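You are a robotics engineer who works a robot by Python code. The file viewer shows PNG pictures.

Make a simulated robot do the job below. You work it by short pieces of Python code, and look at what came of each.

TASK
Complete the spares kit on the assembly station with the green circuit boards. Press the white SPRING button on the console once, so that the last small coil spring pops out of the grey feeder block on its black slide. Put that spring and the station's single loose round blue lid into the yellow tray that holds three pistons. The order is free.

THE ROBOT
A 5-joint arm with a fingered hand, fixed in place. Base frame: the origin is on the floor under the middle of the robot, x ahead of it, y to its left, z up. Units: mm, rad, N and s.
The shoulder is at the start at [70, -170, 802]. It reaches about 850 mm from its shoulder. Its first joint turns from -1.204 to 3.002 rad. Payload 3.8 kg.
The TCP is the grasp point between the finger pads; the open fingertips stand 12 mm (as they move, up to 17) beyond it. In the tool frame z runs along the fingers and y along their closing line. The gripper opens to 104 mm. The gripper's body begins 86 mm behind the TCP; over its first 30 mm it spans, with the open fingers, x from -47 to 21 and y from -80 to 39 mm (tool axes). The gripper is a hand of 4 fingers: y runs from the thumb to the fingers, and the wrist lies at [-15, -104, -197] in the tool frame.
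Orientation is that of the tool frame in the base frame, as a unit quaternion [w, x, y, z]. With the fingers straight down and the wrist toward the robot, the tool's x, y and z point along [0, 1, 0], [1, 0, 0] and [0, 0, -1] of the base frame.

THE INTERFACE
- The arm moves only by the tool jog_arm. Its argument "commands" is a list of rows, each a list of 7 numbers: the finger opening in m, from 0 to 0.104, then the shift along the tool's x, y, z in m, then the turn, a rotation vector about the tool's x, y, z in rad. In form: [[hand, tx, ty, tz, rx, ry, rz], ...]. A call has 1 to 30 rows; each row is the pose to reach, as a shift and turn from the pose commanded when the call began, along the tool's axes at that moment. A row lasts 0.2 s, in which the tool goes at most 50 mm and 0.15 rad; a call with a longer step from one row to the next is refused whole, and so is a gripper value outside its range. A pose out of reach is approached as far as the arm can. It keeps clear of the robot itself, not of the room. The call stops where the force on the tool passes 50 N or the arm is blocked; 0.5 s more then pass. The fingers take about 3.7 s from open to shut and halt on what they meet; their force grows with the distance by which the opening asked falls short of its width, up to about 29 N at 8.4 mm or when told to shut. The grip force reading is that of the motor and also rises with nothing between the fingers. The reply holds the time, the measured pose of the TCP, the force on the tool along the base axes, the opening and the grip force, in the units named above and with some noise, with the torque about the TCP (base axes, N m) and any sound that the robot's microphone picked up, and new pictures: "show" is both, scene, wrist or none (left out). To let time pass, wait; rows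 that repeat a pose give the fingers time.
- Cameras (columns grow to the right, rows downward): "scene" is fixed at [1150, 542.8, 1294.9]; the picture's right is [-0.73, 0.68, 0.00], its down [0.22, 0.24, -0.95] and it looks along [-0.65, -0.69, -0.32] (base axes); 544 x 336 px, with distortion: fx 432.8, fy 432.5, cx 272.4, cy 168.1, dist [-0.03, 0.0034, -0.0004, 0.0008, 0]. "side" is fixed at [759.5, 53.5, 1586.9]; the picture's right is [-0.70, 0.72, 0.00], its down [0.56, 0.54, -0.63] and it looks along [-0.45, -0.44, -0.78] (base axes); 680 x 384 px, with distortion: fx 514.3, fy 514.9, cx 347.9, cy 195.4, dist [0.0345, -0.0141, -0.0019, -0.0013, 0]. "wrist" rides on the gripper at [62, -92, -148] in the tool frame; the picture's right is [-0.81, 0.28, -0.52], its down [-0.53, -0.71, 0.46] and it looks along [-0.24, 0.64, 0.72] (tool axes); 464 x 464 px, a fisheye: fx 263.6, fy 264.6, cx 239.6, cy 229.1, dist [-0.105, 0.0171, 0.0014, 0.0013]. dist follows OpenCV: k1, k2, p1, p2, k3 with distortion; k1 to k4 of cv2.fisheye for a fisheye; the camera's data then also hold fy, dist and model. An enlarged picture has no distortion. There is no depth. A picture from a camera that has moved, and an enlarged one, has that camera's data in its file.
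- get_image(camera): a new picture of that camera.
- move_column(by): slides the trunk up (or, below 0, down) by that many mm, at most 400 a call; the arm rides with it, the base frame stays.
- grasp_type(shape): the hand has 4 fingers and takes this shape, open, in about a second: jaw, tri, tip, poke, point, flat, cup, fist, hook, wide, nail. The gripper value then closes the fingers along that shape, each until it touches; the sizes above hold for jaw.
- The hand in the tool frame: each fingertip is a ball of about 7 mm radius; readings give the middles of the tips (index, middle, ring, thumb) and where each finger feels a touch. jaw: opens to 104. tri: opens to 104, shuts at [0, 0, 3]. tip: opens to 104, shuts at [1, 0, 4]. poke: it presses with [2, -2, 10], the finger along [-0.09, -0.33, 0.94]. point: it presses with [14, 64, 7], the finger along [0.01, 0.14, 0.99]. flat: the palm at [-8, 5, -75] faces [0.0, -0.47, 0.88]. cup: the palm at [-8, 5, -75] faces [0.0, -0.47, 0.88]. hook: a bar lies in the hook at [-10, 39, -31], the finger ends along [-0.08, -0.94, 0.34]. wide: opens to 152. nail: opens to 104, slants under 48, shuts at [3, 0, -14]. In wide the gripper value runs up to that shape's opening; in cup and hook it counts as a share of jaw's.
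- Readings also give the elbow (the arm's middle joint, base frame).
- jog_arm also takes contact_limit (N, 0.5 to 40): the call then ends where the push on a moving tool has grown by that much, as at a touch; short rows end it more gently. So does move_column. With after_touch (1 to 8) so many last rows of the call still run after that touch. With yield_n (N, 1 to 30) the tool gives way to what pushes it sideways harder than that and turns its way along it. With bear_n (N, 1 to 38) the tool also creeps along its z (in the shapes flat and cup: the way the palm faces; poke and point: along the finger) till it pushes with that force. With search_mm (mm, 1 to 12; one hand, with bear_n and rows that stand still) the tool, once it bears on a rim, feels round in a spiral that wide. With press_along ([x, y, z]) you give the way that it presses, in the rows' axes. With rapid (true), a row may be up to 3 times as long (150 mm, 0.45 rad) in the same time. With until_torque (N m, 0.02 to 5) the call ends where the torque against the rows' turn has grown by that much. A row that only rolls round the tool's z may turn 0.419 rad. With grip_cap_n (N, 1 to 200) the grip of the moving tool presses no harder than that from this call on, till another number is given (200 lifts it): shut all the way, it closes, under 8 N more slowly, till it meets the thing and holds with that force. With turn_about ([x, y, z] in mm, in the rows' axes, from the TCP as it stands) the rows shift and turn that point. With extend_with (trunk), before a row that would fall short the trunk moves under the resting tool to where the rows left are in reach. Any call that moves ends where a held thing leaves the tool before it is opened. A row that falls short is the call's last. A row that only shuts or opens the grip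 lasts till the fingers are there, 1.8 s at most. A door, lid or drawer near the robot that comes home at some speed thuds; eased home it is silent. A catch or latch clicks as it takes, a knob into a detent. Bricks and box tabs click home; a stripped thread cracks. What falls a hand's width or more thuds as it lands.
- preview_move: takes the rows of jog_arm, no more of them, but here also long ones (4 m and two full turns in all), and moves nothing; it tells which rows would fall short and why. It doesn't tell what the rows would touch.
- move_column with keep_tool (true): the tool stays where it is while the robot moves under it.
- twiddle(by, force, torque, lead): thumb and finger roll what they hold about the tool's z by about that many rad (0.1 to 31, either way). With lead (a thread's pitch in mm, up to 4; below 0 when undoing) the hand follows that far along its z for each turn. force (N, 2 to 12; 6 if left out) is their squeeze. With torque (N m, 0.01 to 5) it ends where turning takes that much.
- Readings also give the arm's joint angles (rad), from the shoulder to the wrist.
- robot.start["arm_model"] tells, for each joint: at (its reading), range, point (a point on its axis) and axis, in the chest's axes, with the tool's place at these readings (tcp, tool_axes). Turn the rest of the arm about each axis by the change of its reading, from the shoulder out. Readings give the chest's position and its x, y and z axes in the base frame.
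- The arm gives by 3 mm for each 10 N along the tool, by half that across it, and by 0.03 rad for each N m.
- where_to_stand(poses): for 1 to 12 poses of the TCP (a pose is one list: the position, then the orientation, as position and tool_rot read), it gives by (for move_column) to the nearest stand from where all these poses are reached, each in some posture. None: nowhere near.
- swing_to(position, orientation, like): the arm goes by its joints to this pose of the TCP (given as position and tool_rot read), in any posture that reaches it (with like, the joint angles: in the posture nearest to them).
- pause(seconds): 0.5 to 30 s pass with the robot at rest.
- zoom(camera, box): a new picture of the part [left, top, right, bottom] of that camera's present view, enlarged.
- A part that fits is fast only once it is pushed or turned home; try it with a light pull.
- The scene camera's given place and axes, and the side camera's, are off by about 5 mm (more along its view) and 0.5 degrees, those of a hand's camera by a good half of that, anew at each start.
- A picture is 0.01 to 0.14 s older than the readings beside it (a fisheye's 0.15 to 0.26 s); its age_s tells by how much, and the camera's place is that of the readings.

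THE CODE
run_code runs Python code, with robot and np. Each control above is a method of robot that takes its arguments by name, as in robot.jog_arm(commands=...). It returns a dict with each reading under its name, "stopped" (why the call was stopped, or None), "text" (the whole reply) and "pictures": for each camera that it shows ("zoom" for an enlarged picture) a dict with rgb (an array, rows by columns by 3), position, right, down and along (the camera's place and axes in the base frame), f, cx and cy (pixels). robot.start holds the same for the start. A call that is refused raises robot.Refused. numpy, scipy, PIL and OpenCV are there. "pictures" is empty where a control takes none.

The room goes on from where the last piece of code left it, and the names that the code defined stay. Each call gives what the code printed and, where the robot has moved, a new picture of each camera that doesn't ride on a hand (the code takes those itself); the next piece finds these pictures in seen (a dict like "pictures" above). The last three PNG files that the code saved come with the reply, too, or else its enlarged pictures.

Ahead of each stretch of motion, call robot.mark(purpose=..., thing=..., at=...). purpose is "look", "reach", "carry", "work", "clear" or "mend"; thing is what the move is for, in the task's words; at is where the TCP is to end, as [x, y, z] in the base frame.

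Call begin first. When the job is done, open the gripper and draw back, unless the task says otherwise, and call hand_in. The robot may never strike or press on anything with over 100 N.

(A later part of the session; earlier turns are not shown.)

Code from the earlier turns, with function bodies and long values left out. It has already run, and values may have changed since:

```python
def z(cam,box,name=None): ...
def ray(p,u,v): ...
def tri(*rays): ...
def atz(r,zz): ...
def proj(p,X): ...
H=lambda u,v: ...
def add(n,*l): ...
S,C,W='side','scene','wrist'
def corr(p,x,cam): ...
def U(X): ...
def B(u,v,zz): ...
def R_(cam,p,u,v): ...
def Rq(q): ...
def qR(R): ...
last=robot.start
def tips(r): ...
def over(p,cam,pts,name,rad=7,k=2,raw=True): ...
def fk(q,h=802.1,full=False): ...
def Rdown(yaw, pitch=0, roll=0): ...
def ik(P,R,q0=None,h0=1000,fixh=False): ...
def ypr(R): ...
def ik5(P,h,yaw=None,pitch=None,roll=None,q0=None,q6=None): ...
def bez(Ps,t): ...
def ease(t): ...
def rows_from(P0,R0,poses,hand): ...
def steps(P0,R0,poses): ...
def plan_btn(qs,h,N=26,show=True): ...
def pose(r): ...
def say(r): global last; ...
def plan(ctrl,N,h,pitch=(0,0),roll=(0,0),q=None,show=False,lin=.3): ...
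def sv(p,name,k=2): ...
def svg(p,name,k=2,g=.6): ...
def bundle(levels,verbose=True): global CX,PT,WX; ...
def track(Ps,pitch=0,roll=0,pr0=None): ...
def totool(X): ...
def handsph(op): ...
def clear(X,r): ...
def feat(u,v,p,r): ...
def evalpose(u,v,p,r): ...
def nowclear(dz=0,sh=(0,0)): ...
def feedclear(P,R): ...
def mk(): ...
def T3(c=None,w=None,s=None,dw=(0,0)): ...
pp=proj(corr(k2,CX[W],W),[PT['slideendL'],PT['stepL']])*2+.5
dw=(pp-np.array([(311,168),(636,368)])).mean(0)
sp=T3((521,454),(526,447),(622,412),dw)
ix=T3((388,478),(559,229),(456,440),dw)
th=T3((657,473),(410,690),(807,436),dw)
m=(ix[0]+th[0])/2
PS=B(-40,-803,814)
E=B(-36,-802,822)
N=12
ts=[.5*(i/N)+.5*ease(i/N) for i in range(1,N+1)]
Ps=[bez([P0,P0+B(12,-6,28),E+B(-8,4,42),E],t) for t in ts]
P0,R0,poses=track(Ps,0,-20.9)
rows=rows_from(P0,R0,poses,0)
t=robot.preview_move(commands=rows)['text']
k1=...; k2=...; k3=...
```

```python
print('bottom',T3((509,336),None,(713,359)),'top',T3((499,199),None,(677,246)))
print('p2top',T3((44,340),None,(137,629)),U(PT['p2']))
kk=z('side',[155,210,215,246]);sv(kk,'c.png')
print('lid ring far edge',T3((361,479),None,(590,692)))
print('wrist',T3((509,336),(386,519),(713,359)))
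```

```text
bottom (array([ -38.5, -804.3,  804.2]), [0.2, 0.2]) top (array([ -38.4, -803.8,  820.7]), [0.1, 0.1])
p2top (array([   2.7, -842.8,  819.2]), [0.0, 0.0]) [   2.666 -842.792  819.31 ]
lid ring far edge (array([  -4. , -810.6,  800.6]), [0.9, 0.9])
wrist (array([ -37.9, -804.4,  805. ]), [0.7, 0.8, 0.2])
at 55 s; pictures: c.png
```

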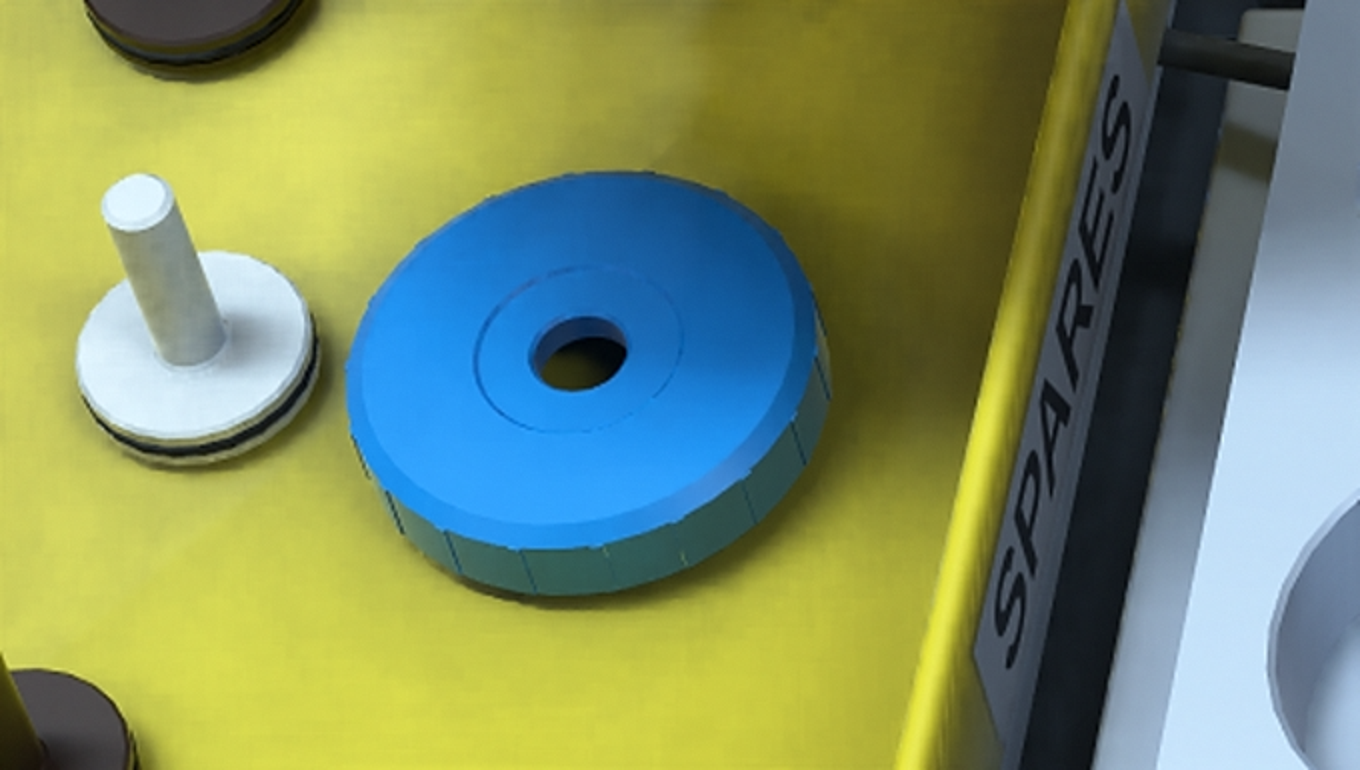

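```python
print(U(tri(R_(C,k1,*H(362,517)),R_(S,kk,*H(578,351)))[0]))
P0,R0=pose(last)
P0,R0,poses=track([P0-[0,0,d] for d in (3,6,8,9,9.7)],0,-20.9)
say(robot.jog_arm(commands=rows_from(P0,R0,poses,0),contact_limit=1.5))
k1=z('scene',[148,172,186,196]);svg(k1,'a.png',g=.8)
k2=z('wrist',[185,230,275,320]);svg(k2,'b.png',g=.8)
k3=z('side',[155,190,215,226]);svg(k3,'c.png',g=.8)
```

```text
[   4.75  -809.058  799.842]
end [ -36.8 -802.   813.1] [ 0.573  0.58   0.616 -0.701  0.199] [-29.8   0.  -20.9] steps [3.    0.006]
time: 56.1
position: [540.3, -592.7, 812.0]
tool_rot: [0.087, 0.854, 0.489, -0.156]
force: [-1.0, 0.5, 0.3]
ft_torque: [-0.01, -0.04, 0.0]
width: 3.9
grasp_force: 3.6
shape: tip
fingertips: [[1.4, 11.4, 3.8], [-8.1, -3.8, -54.4], [-25.2, -6.4, -63.4], [0.3, -9.9, 3.6]]
touch: [[0.9, 7.4, 3.5], -, -, [0.3, -4.8, 4.1]]
joint angles: [0.578, 0.579, 0.0, 0.613, 0.0, -0.709, 0.208]
elbow: [249.6, -355.5, 1103.9]
joints allow a turn about the tool's z of: [0.0, 0.0]
trunk travel left (down, up): [-775.0, 165.0]
chest position: [-0.0, -0.5, 1324.0]
chest axes: [[1.0, 0.0, -0.0001], [0.0, 1.0, 0.0003], [0.0001, -0.0003, 1.0]]
uvz [ -37.1 -801.2  812. ] ypr [-30.5   0.2 -20.6]
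at 56 s; pictures: scene, side, a.png, b.png, c.png
```

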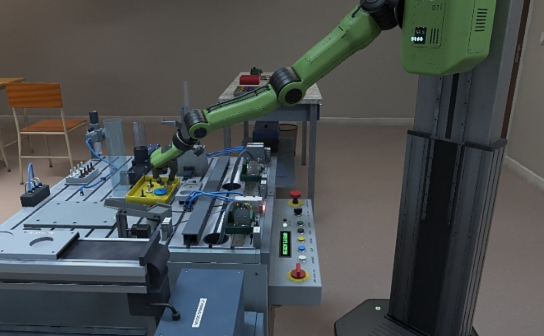

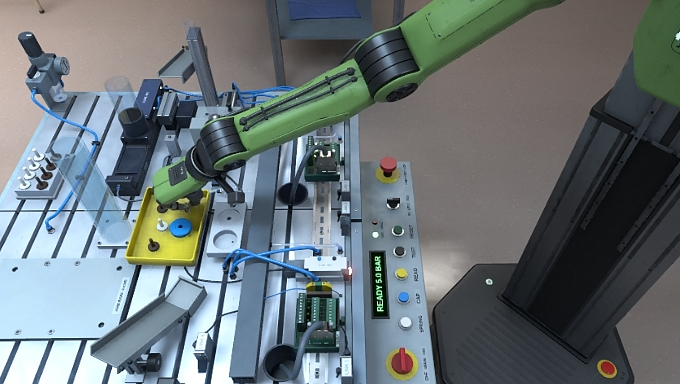

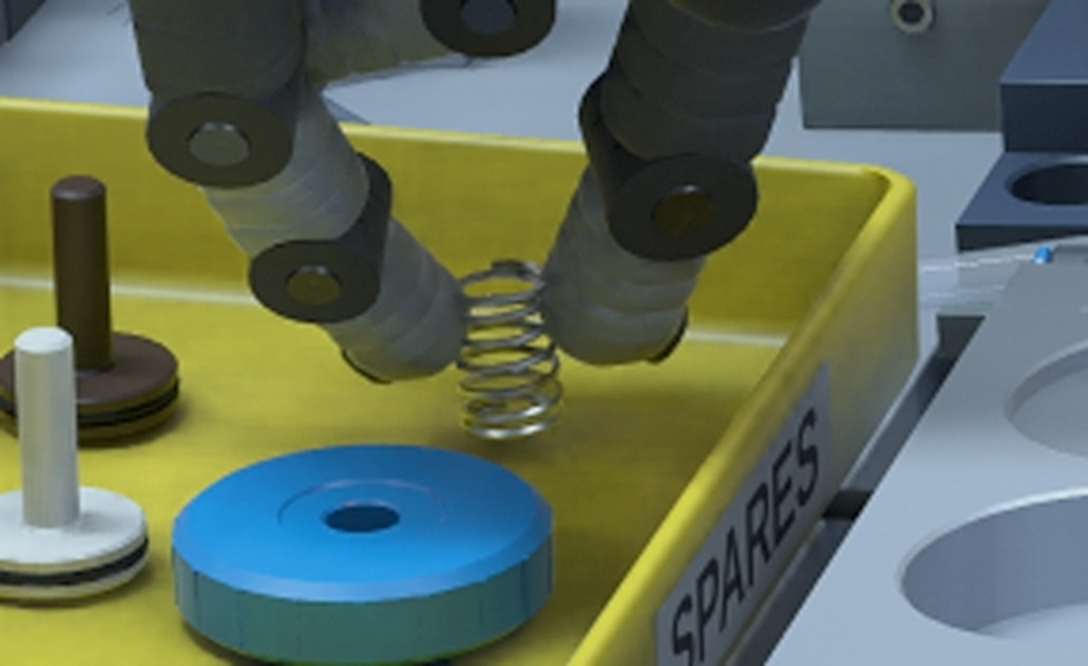

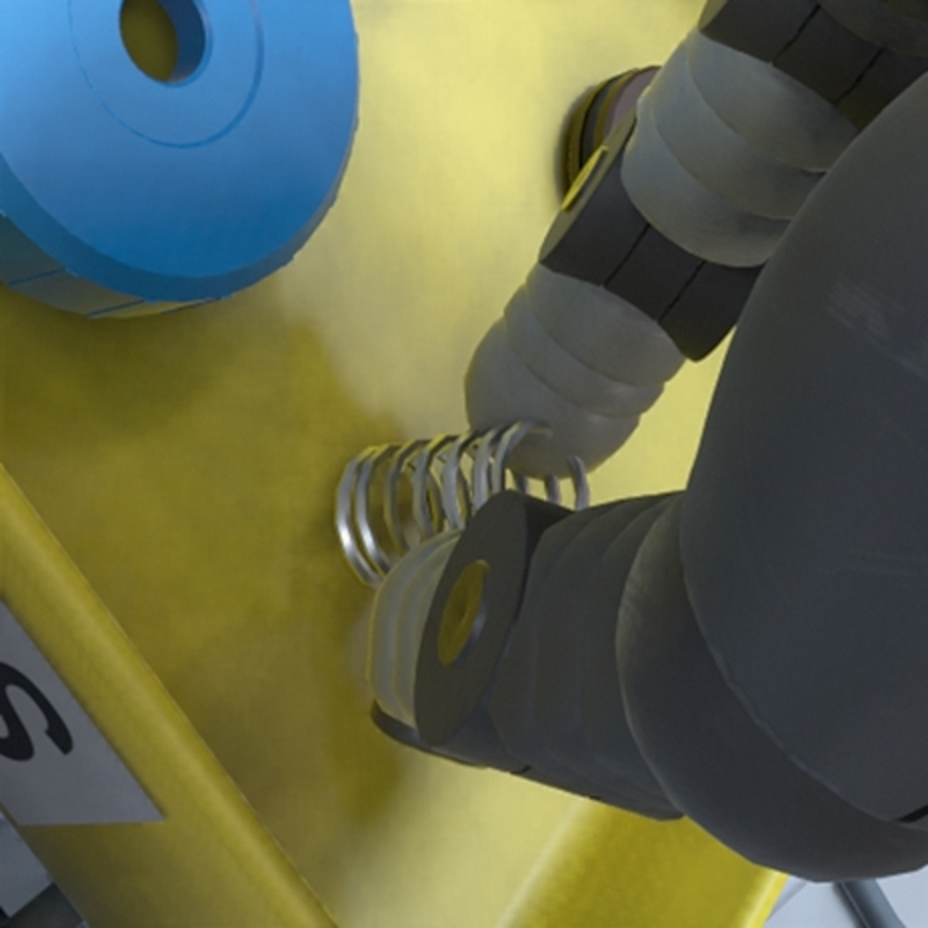

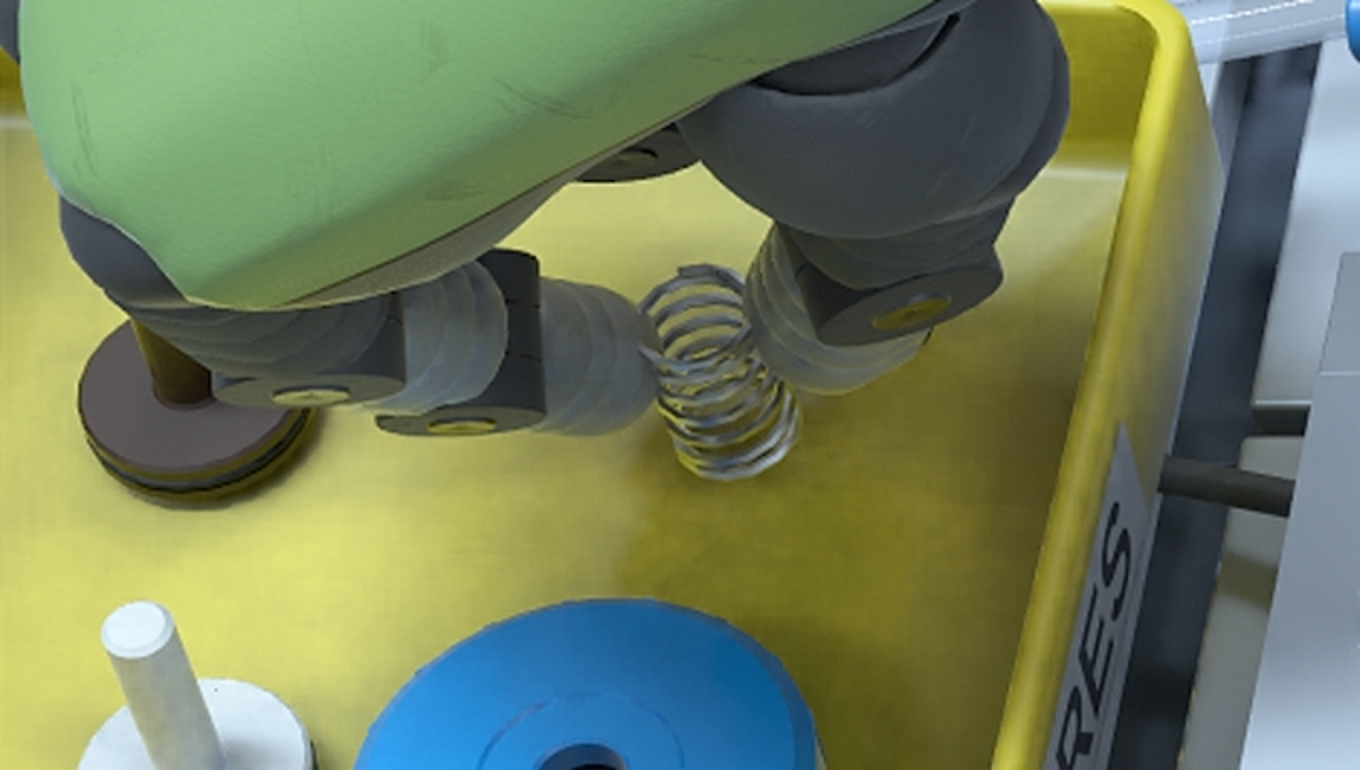

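```python
print('bottom',T3((513,420),None,(737,430)),T3((513,420),(386,519),(737,430)))
for n,l in [('lid',[R_(C,k1,*H(362,517)),R_(S,kk,*H(578,351))]),('lid3',[R_(C,k1,*H(362,517)),R_(S,kk,*H(578,351)),R_(W,k2,*H(165,30))]),('lidCW',[R_(C,k1,*H(362,517)),R_(W,k2,*H(165,30))]),('p2top',[R_(C,k1,*H(44,340)),R_(S,kk,*H(137,202))]),('p2base',[R_(C,k1,*H(50,523)),R_(S,kk,*H(193,345))])]:
    X,e=tri(*l);print(n,U(X).round(1),e)
m1=z('scene',[143,180,173,200]);svg(m1,'a.png',g=.8)
m2=z('wrist',[160,200,280,320]);svg(m2,'b.png',g=.8)
```

```text
bottom (array([ -38.2, -804.5,  794.2]), [0.1, 0.1]) (array([ -38.3, -804.6,  794.2]), [0.1, 0.1, 0.1])
lid [   4.7 -809.1  799.8] [0.1, 0.1]
lid3 [   4.8 -808.9  799.8] [0.1, 0.2, 0.3]
lidCW [   5.  -808.8  799.8] [0.2, 0.2]
p2top [   2.7 -842.9  819.2] [0.0, 0.0]
p2base [   2.2 -844.2  797.5] [0.1, 0.1]
at 56 s; pictures: a.png, b.png
```

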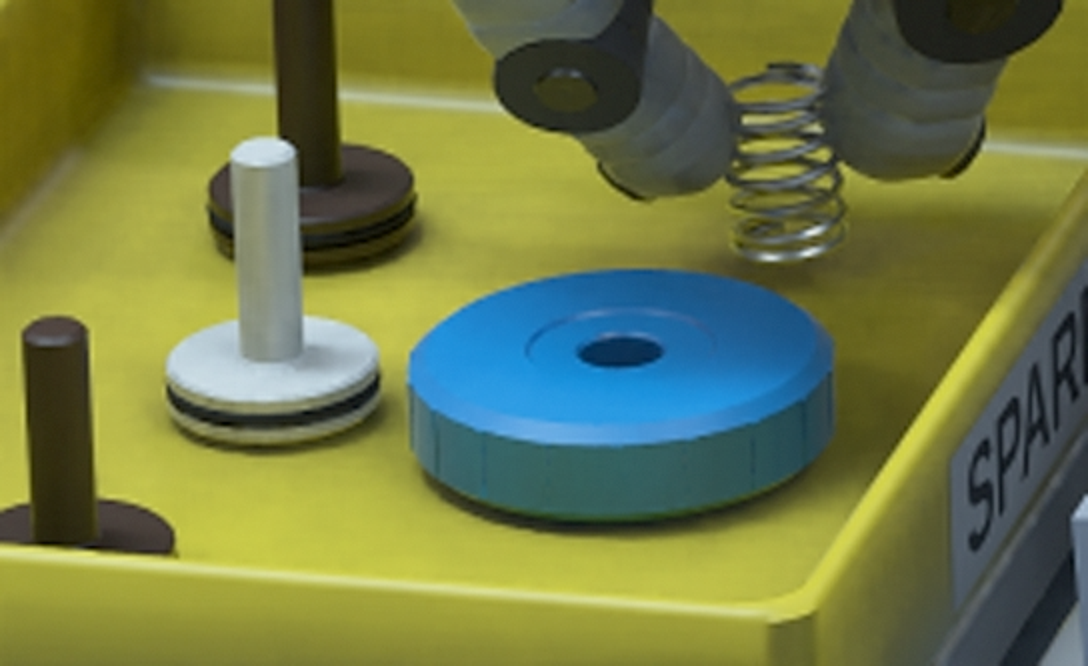

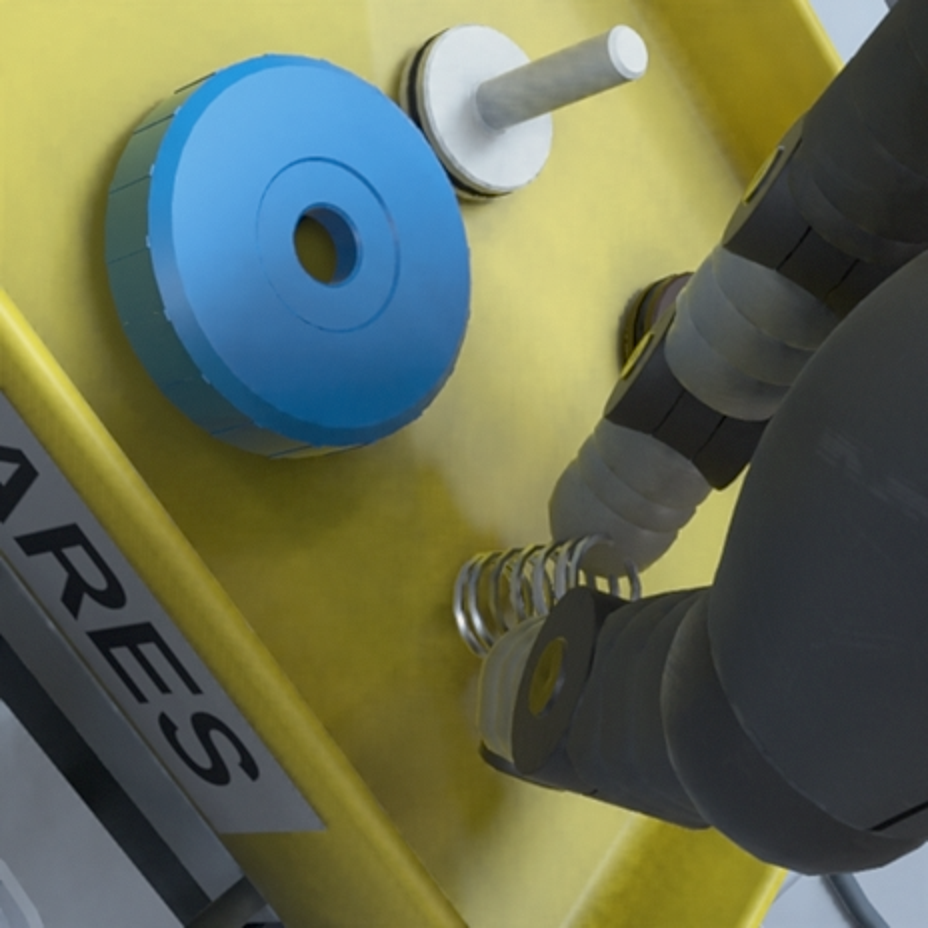

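```python
P0,R0=pose(last)
P0,R0,poses=track([P0-[0,0,d] for d in (1.3,2.4,3.2)],0,-20.9)
say(robot.jog_arm(commands=rows_from(P0,R0,poses,0),contact_limit=1.5))
k1=z('scene',[148,172,186,196]);svg(k1,'a.png',g=.8)
k2=z('wrist',[185,230,275,320]);svg(k2,'b.png',g=.8)
k3=z('side',[155,190,215,226]);svg(k3,'c.png',g=.8)
```

```text
end [ -37.1 -801.2  808.8] [ 0.576  0.577  0.596 -0.68   0.193] [-29.4  -0.  -20.9] steps [1.3   0.003]
time: 57.0
position: [541.8, -593.6, 808.3]
tool_rot: [0.091, 0.852, 0.492, -0.153]
force: [-0.2, -0.2, 0.5]
ft_torque: [0.02, -0.02, -0.02]
width: 3.9
grasp_force: 3.9
shape: tip
fingertips: [[1.4, 11.4, 3.8], [-8.1, -3.8, -54.4], [-25.2, -6.4, -63.4], [0.3, -9.9, 3.6]]
touch: [[0.7, 6.4, 3.1], -, -, [0.2, -4.5, 4.3]]
joint angles: [0.578, 0.578, 0.0, 0.597, 0.0, -0.681, 0.202]
elbow: [251.7, -354.3, 1102.9]
joints allow a turn about the tool's z of: [0.0, 0.0]
trunk travel left (down, up): [-775.0, 165.0]
chest position: [-0.2, -0.4, 1324.0]
chest axes: [[1.0, 0.0, 0.0001], [0.0, 1.0, 0.0001], [-0.0001, -0.0001, 1.0]]
uvz [ -36.6 -802.8  808.3] ypr [-29.9  -0.3 -20.5]
at 57 s; pictures: scene, side, a.png, b.png, c.png
```

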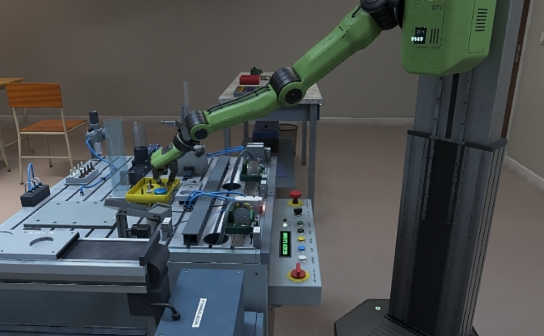

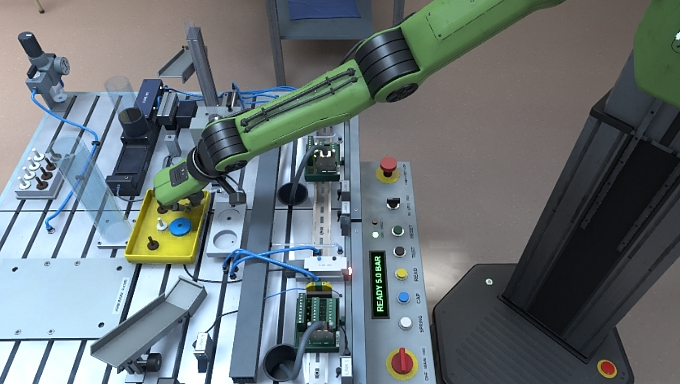

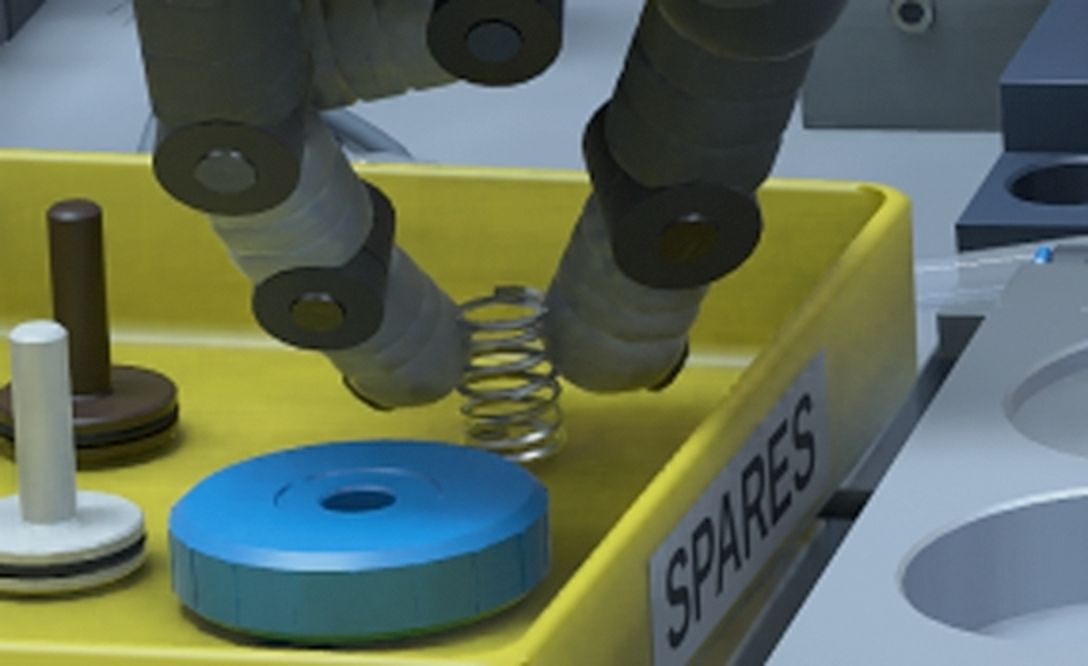

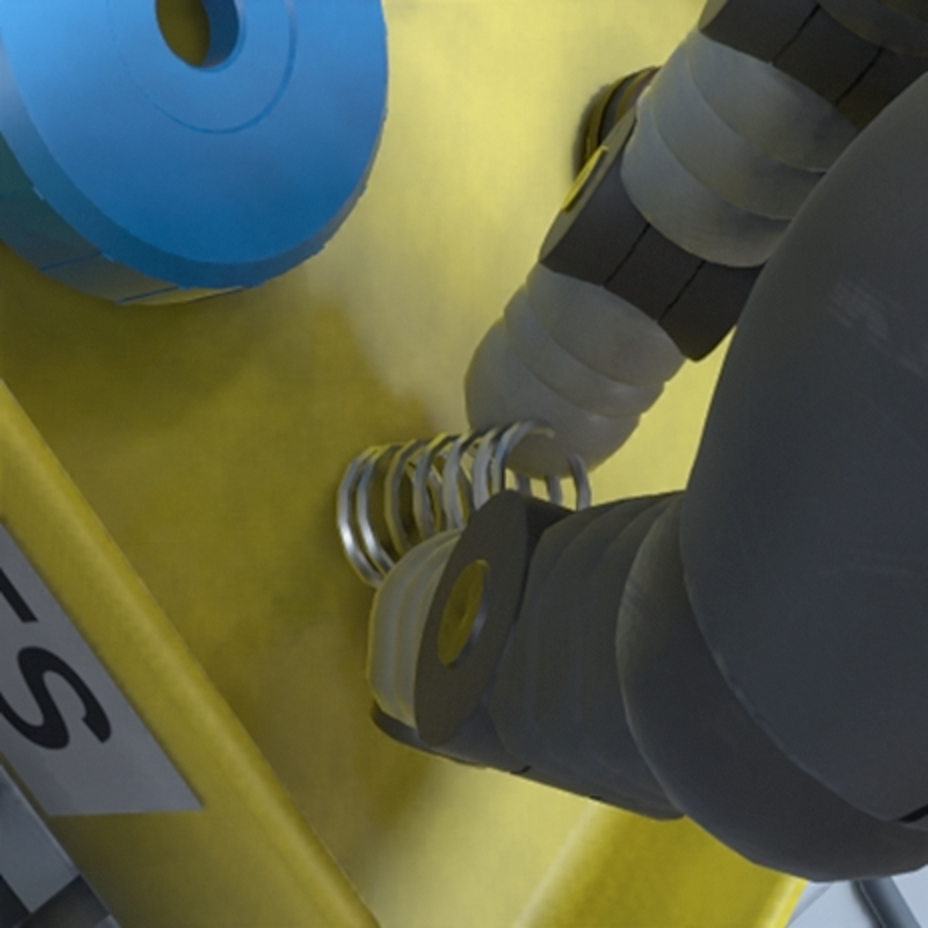

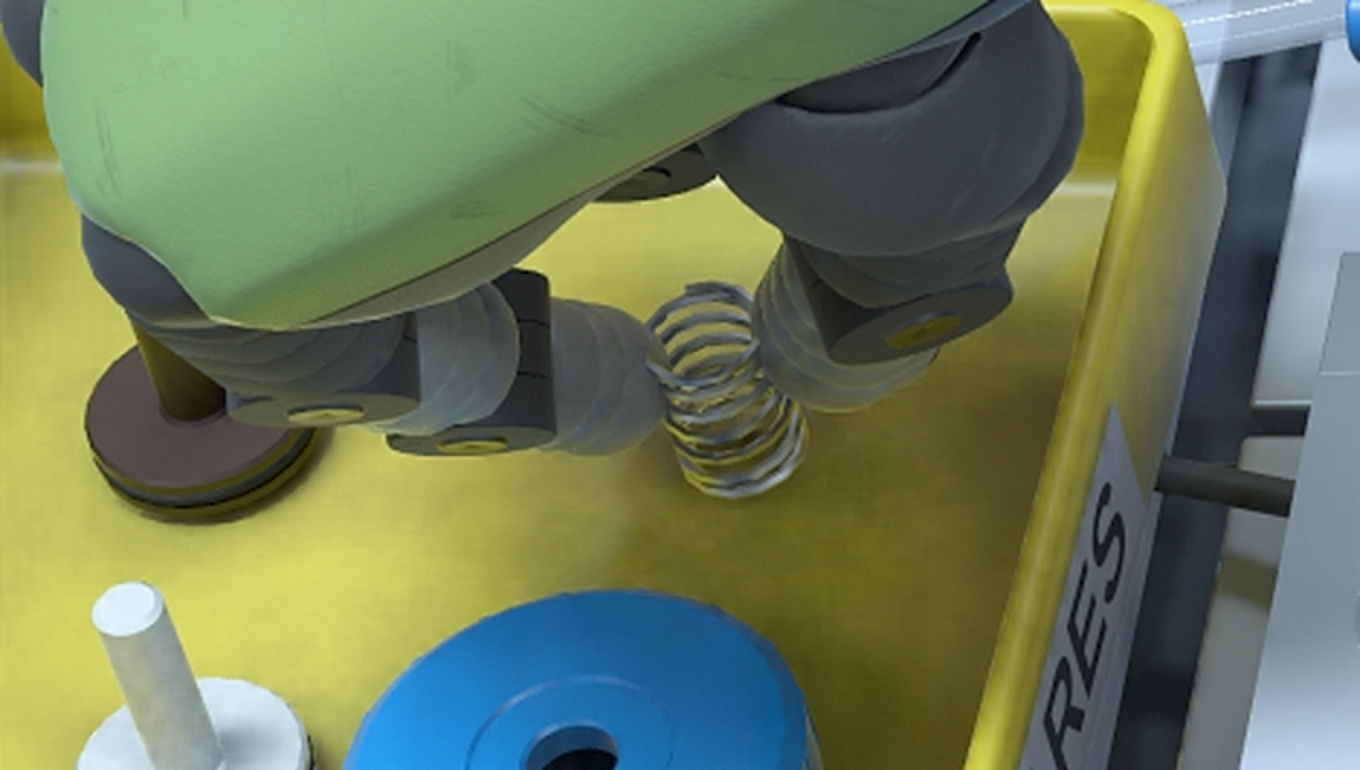

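```python
P0,R0=pose(last)
P0,R0,poses=track([P0+[0,0,d] for d in (.5,1.0,1.4,1.7)],0,-20.9)
say(robot.jog_arm(commands=rows_from(P0,R0,poses,0)))
k1=z('scene',[148,172,186,196]);svg(k1,'a.png',g=.8)
k3=z('side',[155,190,215,226]);svg(k3,'c.png',g=.8)
```

```text
end [ -36.6 -802.8  810. ] [ 0.586  0.577  0.583 -0.675  0.186] [-29.4  -0.  -20.9] steps [0.5   0.001]
time: 58.0
position: [541.8, -592.7, 811.5]
tool_rot: [0.091, 0.852, 0.492, -0.154]
force: [0.2, 0.8, 0.1]
ft_torque: [0.0, 0.04, 0.0]
width: 3.9
grasp_force: 4.1
shape: tip
fingertips: [[1.4, 11.4, 3.8], [-8.1, -3.8, -54.4], [-25.2, -6.4, -63.4], [0.3, -9.9, 3.6]]
touch: [[0.6, 7.1, 4.5], -, -, [-0.7, -4.6, 3.3]]
joint angles: [0.572, 0.579, 0.0, 0.613, 0.0, -0.693, 0.206]
elbow: [251.9, -353.4, 1101.7]
joints allow a turn about the tool's z of: [0.0, 0.0]
trunk travel left (down, up): [-775.0, 165.0]
chest position: [-0.1, -0.5, 1324.0]
chest axes: [[1.0, 0.0, 0.0], [0.0, 1.0, 0.0002], [0.0, -0.0002, 1.0]]
uvz [ -36.  -802.2  811.5] ypr [-30.   -0.2 -20.6]
at 58 s; pictures: scene, side, a.png, c.png
```

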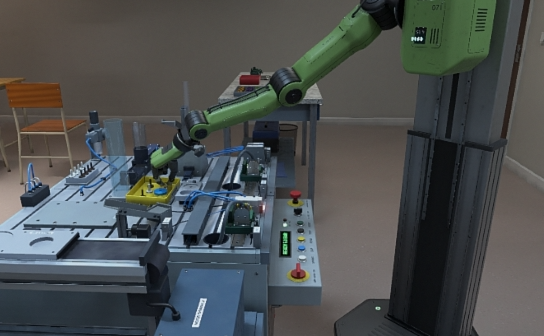

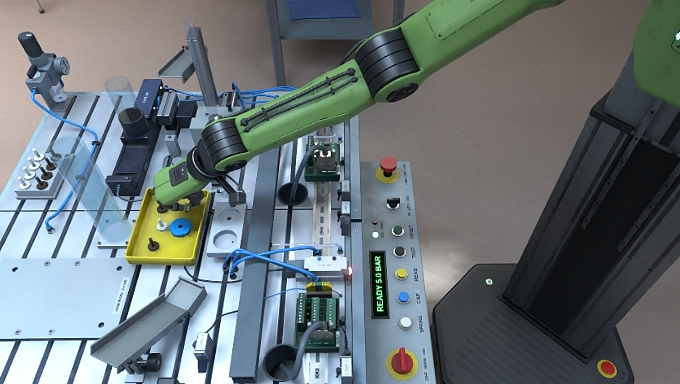

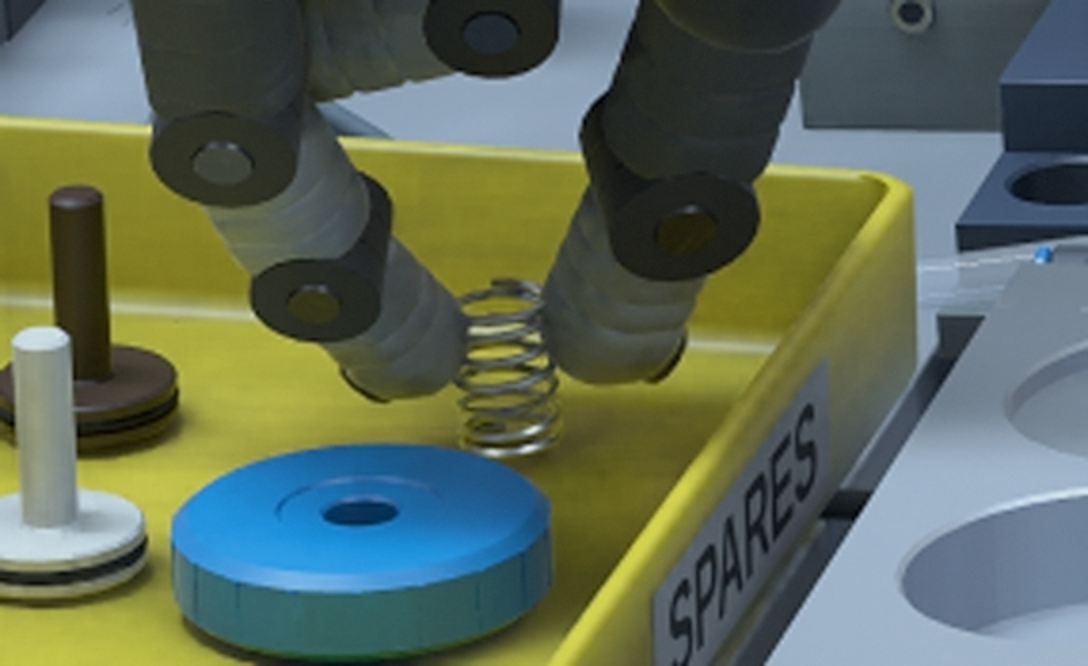

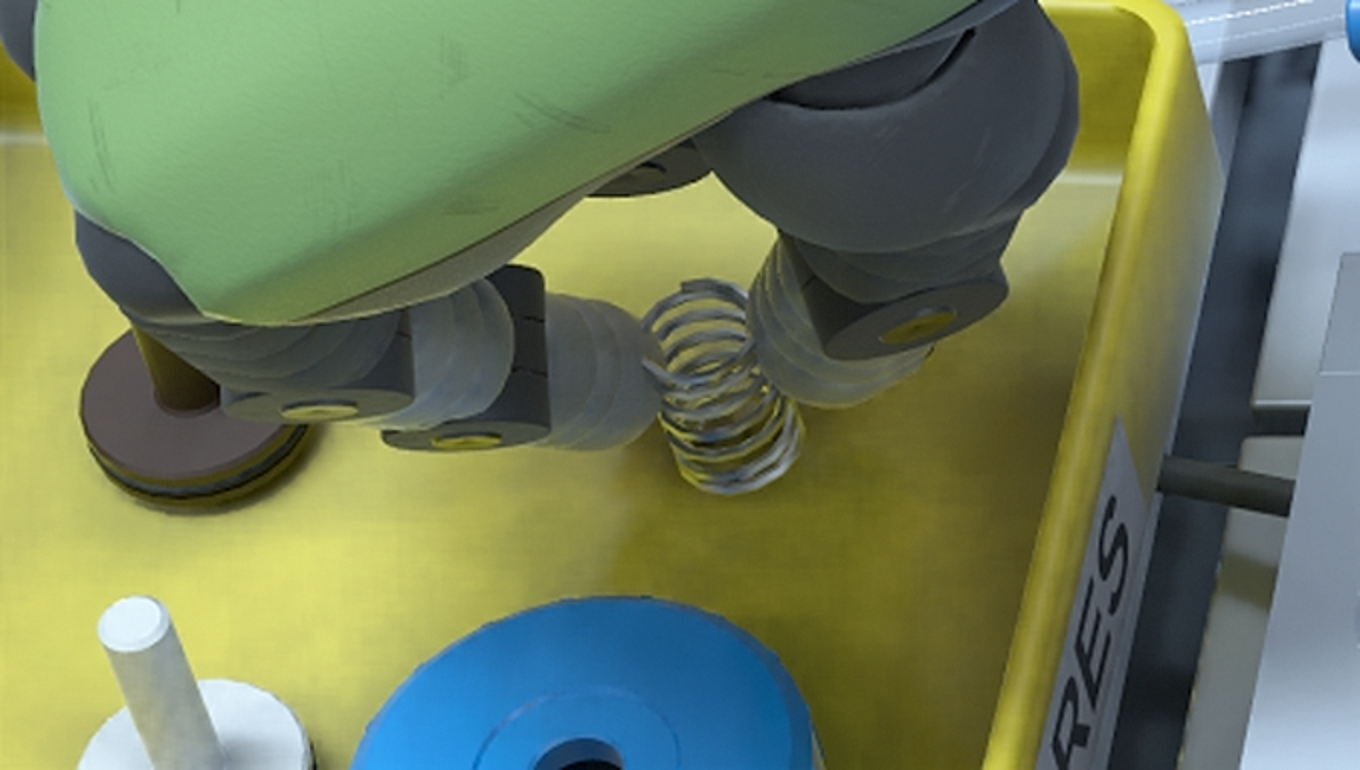

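```python
P0,R0=pose(last)
OUT=B(-15,-740,950)
robot.mark(purpose='clear',thing='small coil spring',at=[float(v) for v in OUT])
poses=[(P0+[0,0,d],R0) for d in (.4,.7,.7)]
say(robot.jog_arm(commands=rows_from(P0,R0,poses,[0,0,21])))
k1=z('scene',[148,172,186,196]);svg(k1,'a.png',g=.8)
k3=z('side',[155,190,215,226]);svg(k3,'c.png',g=.8)
```

```text
time: 59.9
position: [541.6, -592.8, 811.4]
tool_rot: [0.091, 0.852, 0.492, -0.154]
force: [-0.7, -0.4, 0.4]
ft_torque: [-0.01, -0.01, 0.0]
width: 20.4
grasp_force: 0.0
shape: tip
fingertips: [[0.2, 18.2, 4.1], [-8.6, -4.8, -48.6], [-24.9, -6.5, -56.3], [0.0, -17.8, 2.7]]
joint angles: [0.572, 0.579, 0.0, 0.611, 0.0, -0.693, 0.206]
elbow: [251.9, -353.4, 1101.7]
joints allow a turn about the tool's z of: [0.0, 0.0]
trunk travel left (down, up): [-775.0, 165.0]
chest position: [-0.0, -0.5, 1324.0]
chest axes: [[1.0, 0.0, 0.0], [0.0, 1.0, 0.0003], [0.0, -0.0003, 1.0]]
uvz [ -36.2 -802.1  811.4] ypr [-30.   -0.2 -20.6]
at 60 s; pictures: scene, side, a.png, c.png
```

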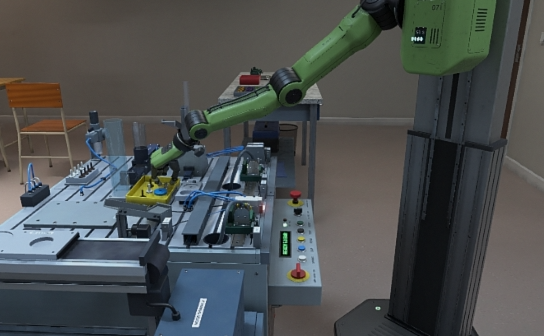

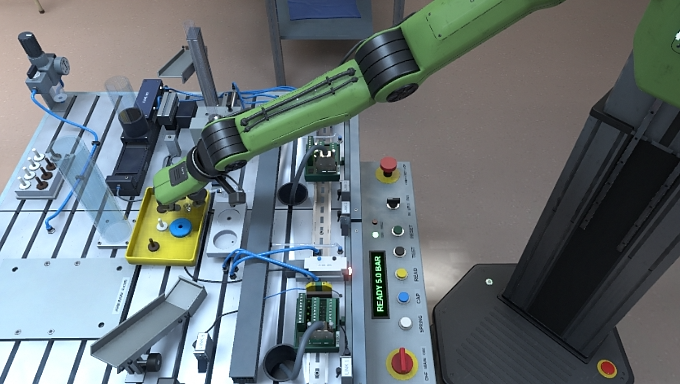

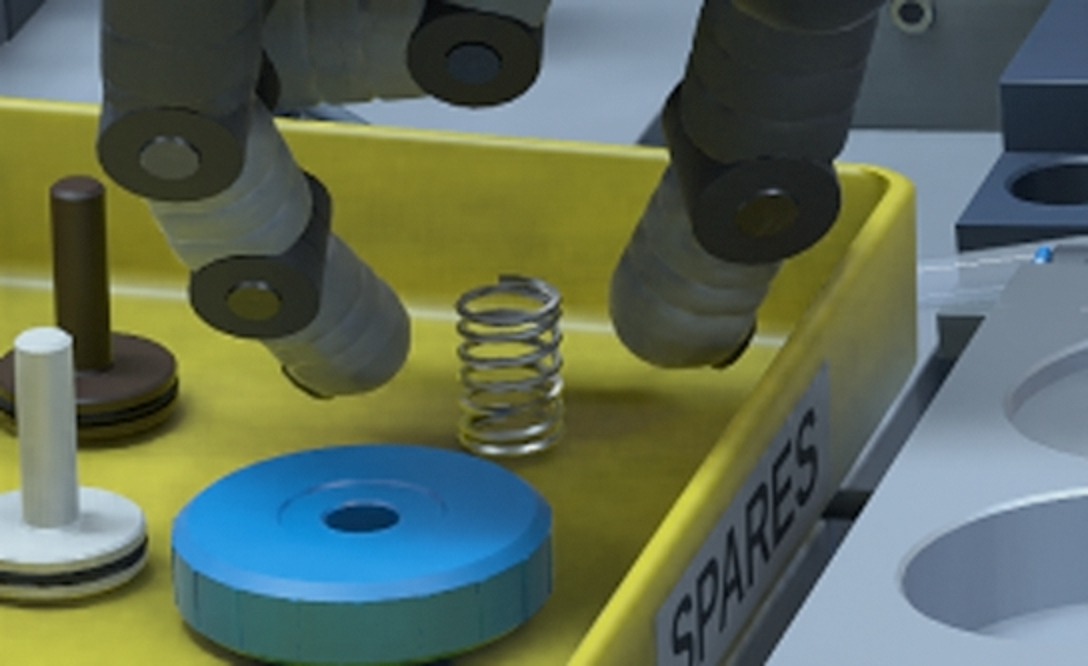

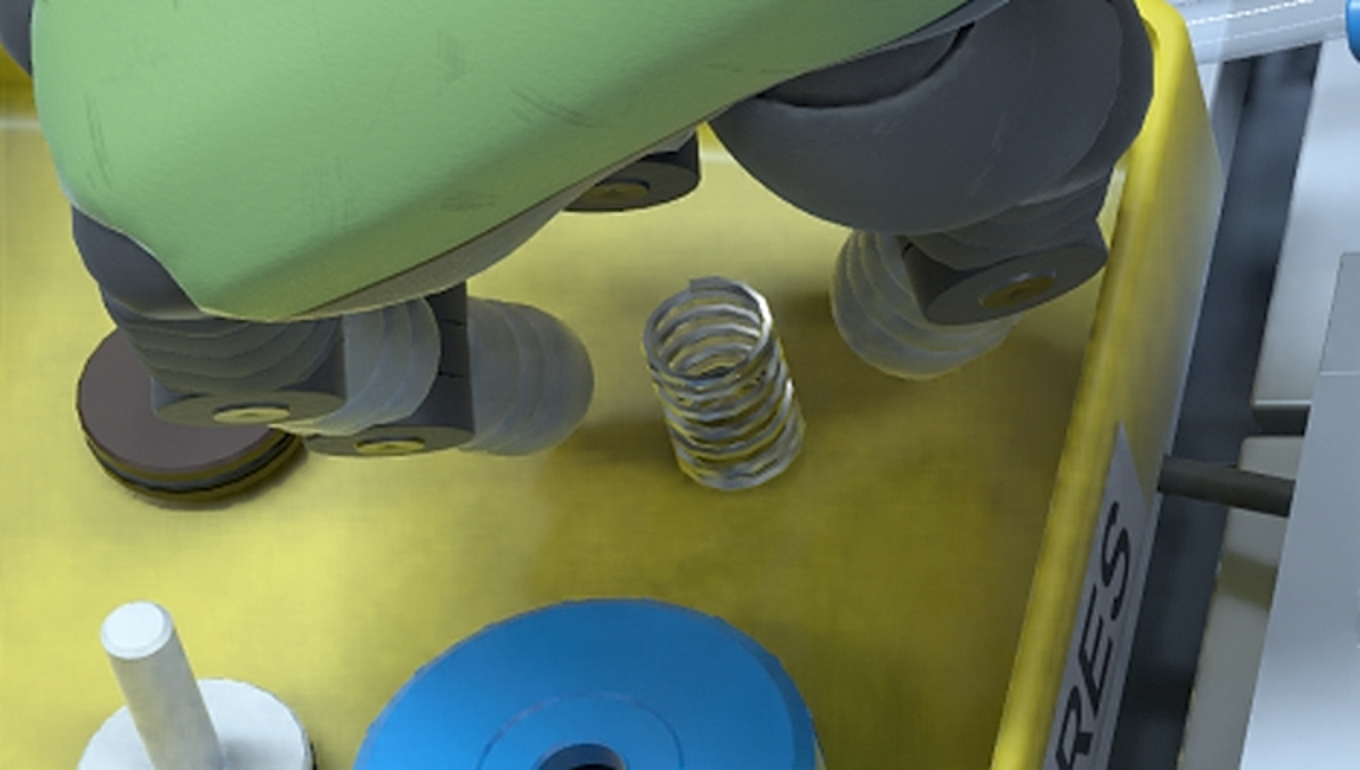

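```python
P0,R0=pose(last);OUT=B(-15,-745,960);N=12
robot.mark(purpose='clear',thing='small coil spring',at=[float(v) for v in OUT])
ts=[.4*(i/N)+.6*ease(i/N) for i in range(1,N+1)]
Ps=[bez([P0,P0+[0,0,70],P0+[0,0,110],OUT],t) for t in ts]
P0,R0,poses=track(Ps,0,-20.9)
print([feedclear(*p) for p in poses])
rows=rows_from(P0,R0,poses,[21]*3+list(np.linspace(28,104,N-3)))
t=robot.preview_move(commands=rows)['text'];print(t)
if t.startswith('every row'):
    say(robot.jog_arm(commands=rows))
    k1=z('scene',[112,160,202,216]);sv(k1,'a.png')
    k3=z('side',[100,180,260,272]);sv(k3,'b.png')
    k4=z('side',[330,150,450,384]);sv(k4,'c.png')
```

```text
end [ -15. -745.  960.] [ 0.408  0.669  1.421 -1.492  0.461] [-43.    0.  -20.9] steps [16.571  0.029]
[(87, 104, 42), (89, 106, 42), (91, 108, 42), (96, 110, 42), (104, 113, 44), (114, 116, 47), (125, 120, 52), (133, 124, 58), (141, 129, 67), (149, 133, 76), (156, 138, 85), (161, 140, 92)]
every row is in reach
fingertips at the last pose, as now bent (base frame): [[529.0, -551.0, 956.0], [520.0, -527.0, 1009.0], [510.0, -535.0, 1021.0], [503.0, -525.0, 957.0]]
time: 62.7
position: [515.7, -539.0, 959.0]
tool_rot: [0.072, 0.904, 0.387, -0.165]
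force: [-0.9, 0.8, 0.0]
ft_torque: [0.02, 0.02, 0.01]
width: 98.9
grasp_force: 0.1
shape: tip
fingertips: [[1.4, 58.2, 1.6], [-9.4, -3.6, -47.2], [-24.9, -6.5, -56.3], [-0.9, -58.9, 1.8]]
joint angles: [0.41, 0.67, 0.0, 1.417, 0.0, -1.494, 0.468]
elbow: [203.4, -381.0, 1090.5]
joints allow a turn about the tool's z of: [0.0, 0.0]
trunk travel left (down, up): [-775.0, 165.0]
chest position: [-0.2, -0.5, 1324.0]
chest axes: [[1.0, 0.0, 0.0], [0.0, 1.0, 0.0002], [0.0, -0.0002, 1.0]]
uvz [ -16.5 -745.8  959. ] ypr [-43.6  -0.1 -20.7]
at 63 s; pictures: scene, side, a.png, b.png, c.png
```

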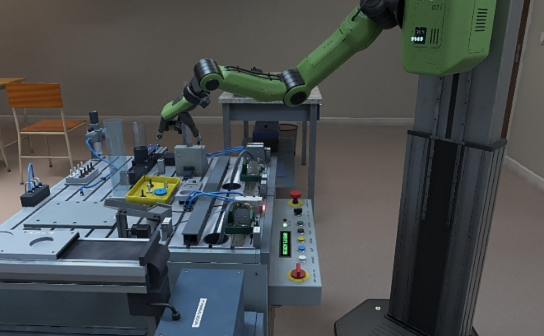

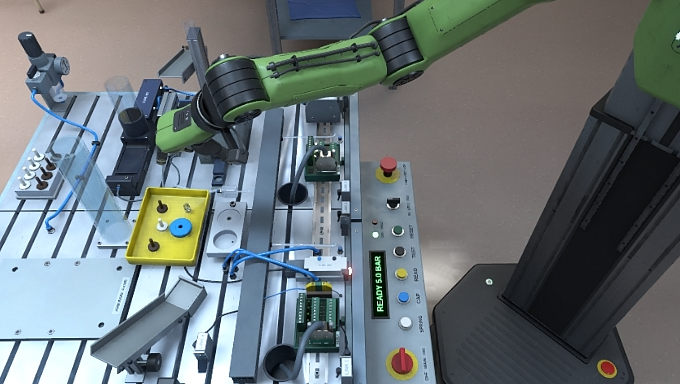

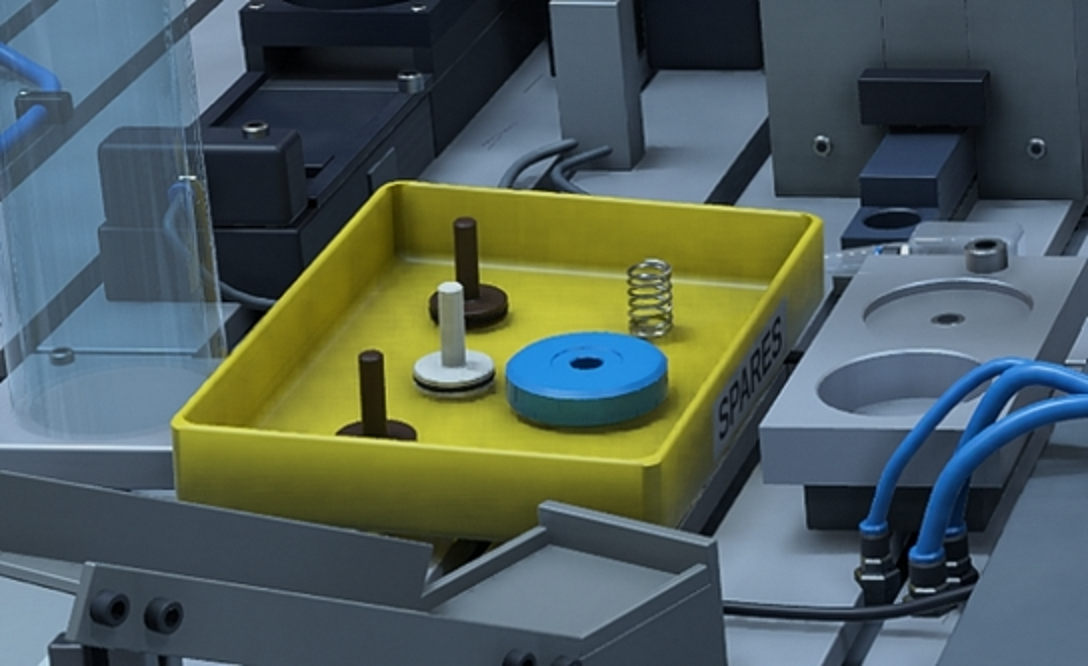

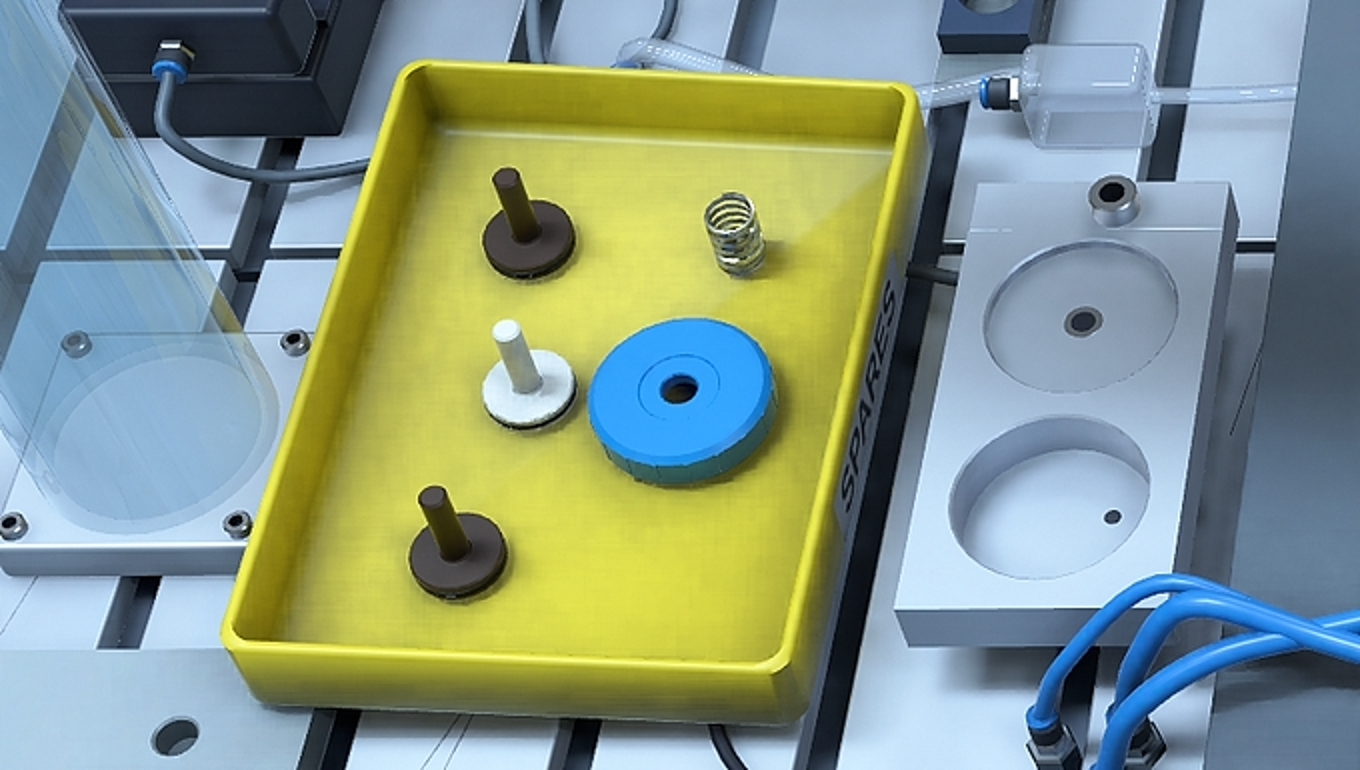

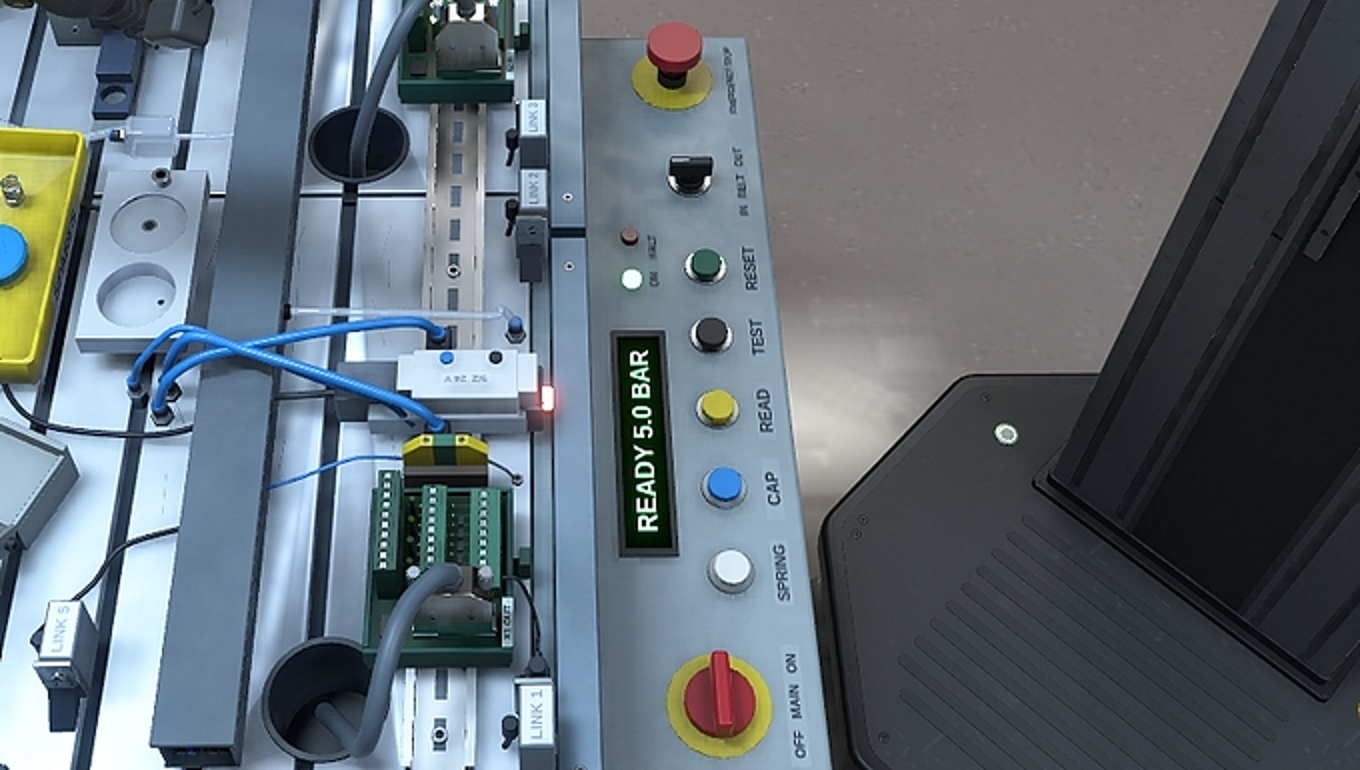

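Request:
hand_in()

```text
Handed in.
```

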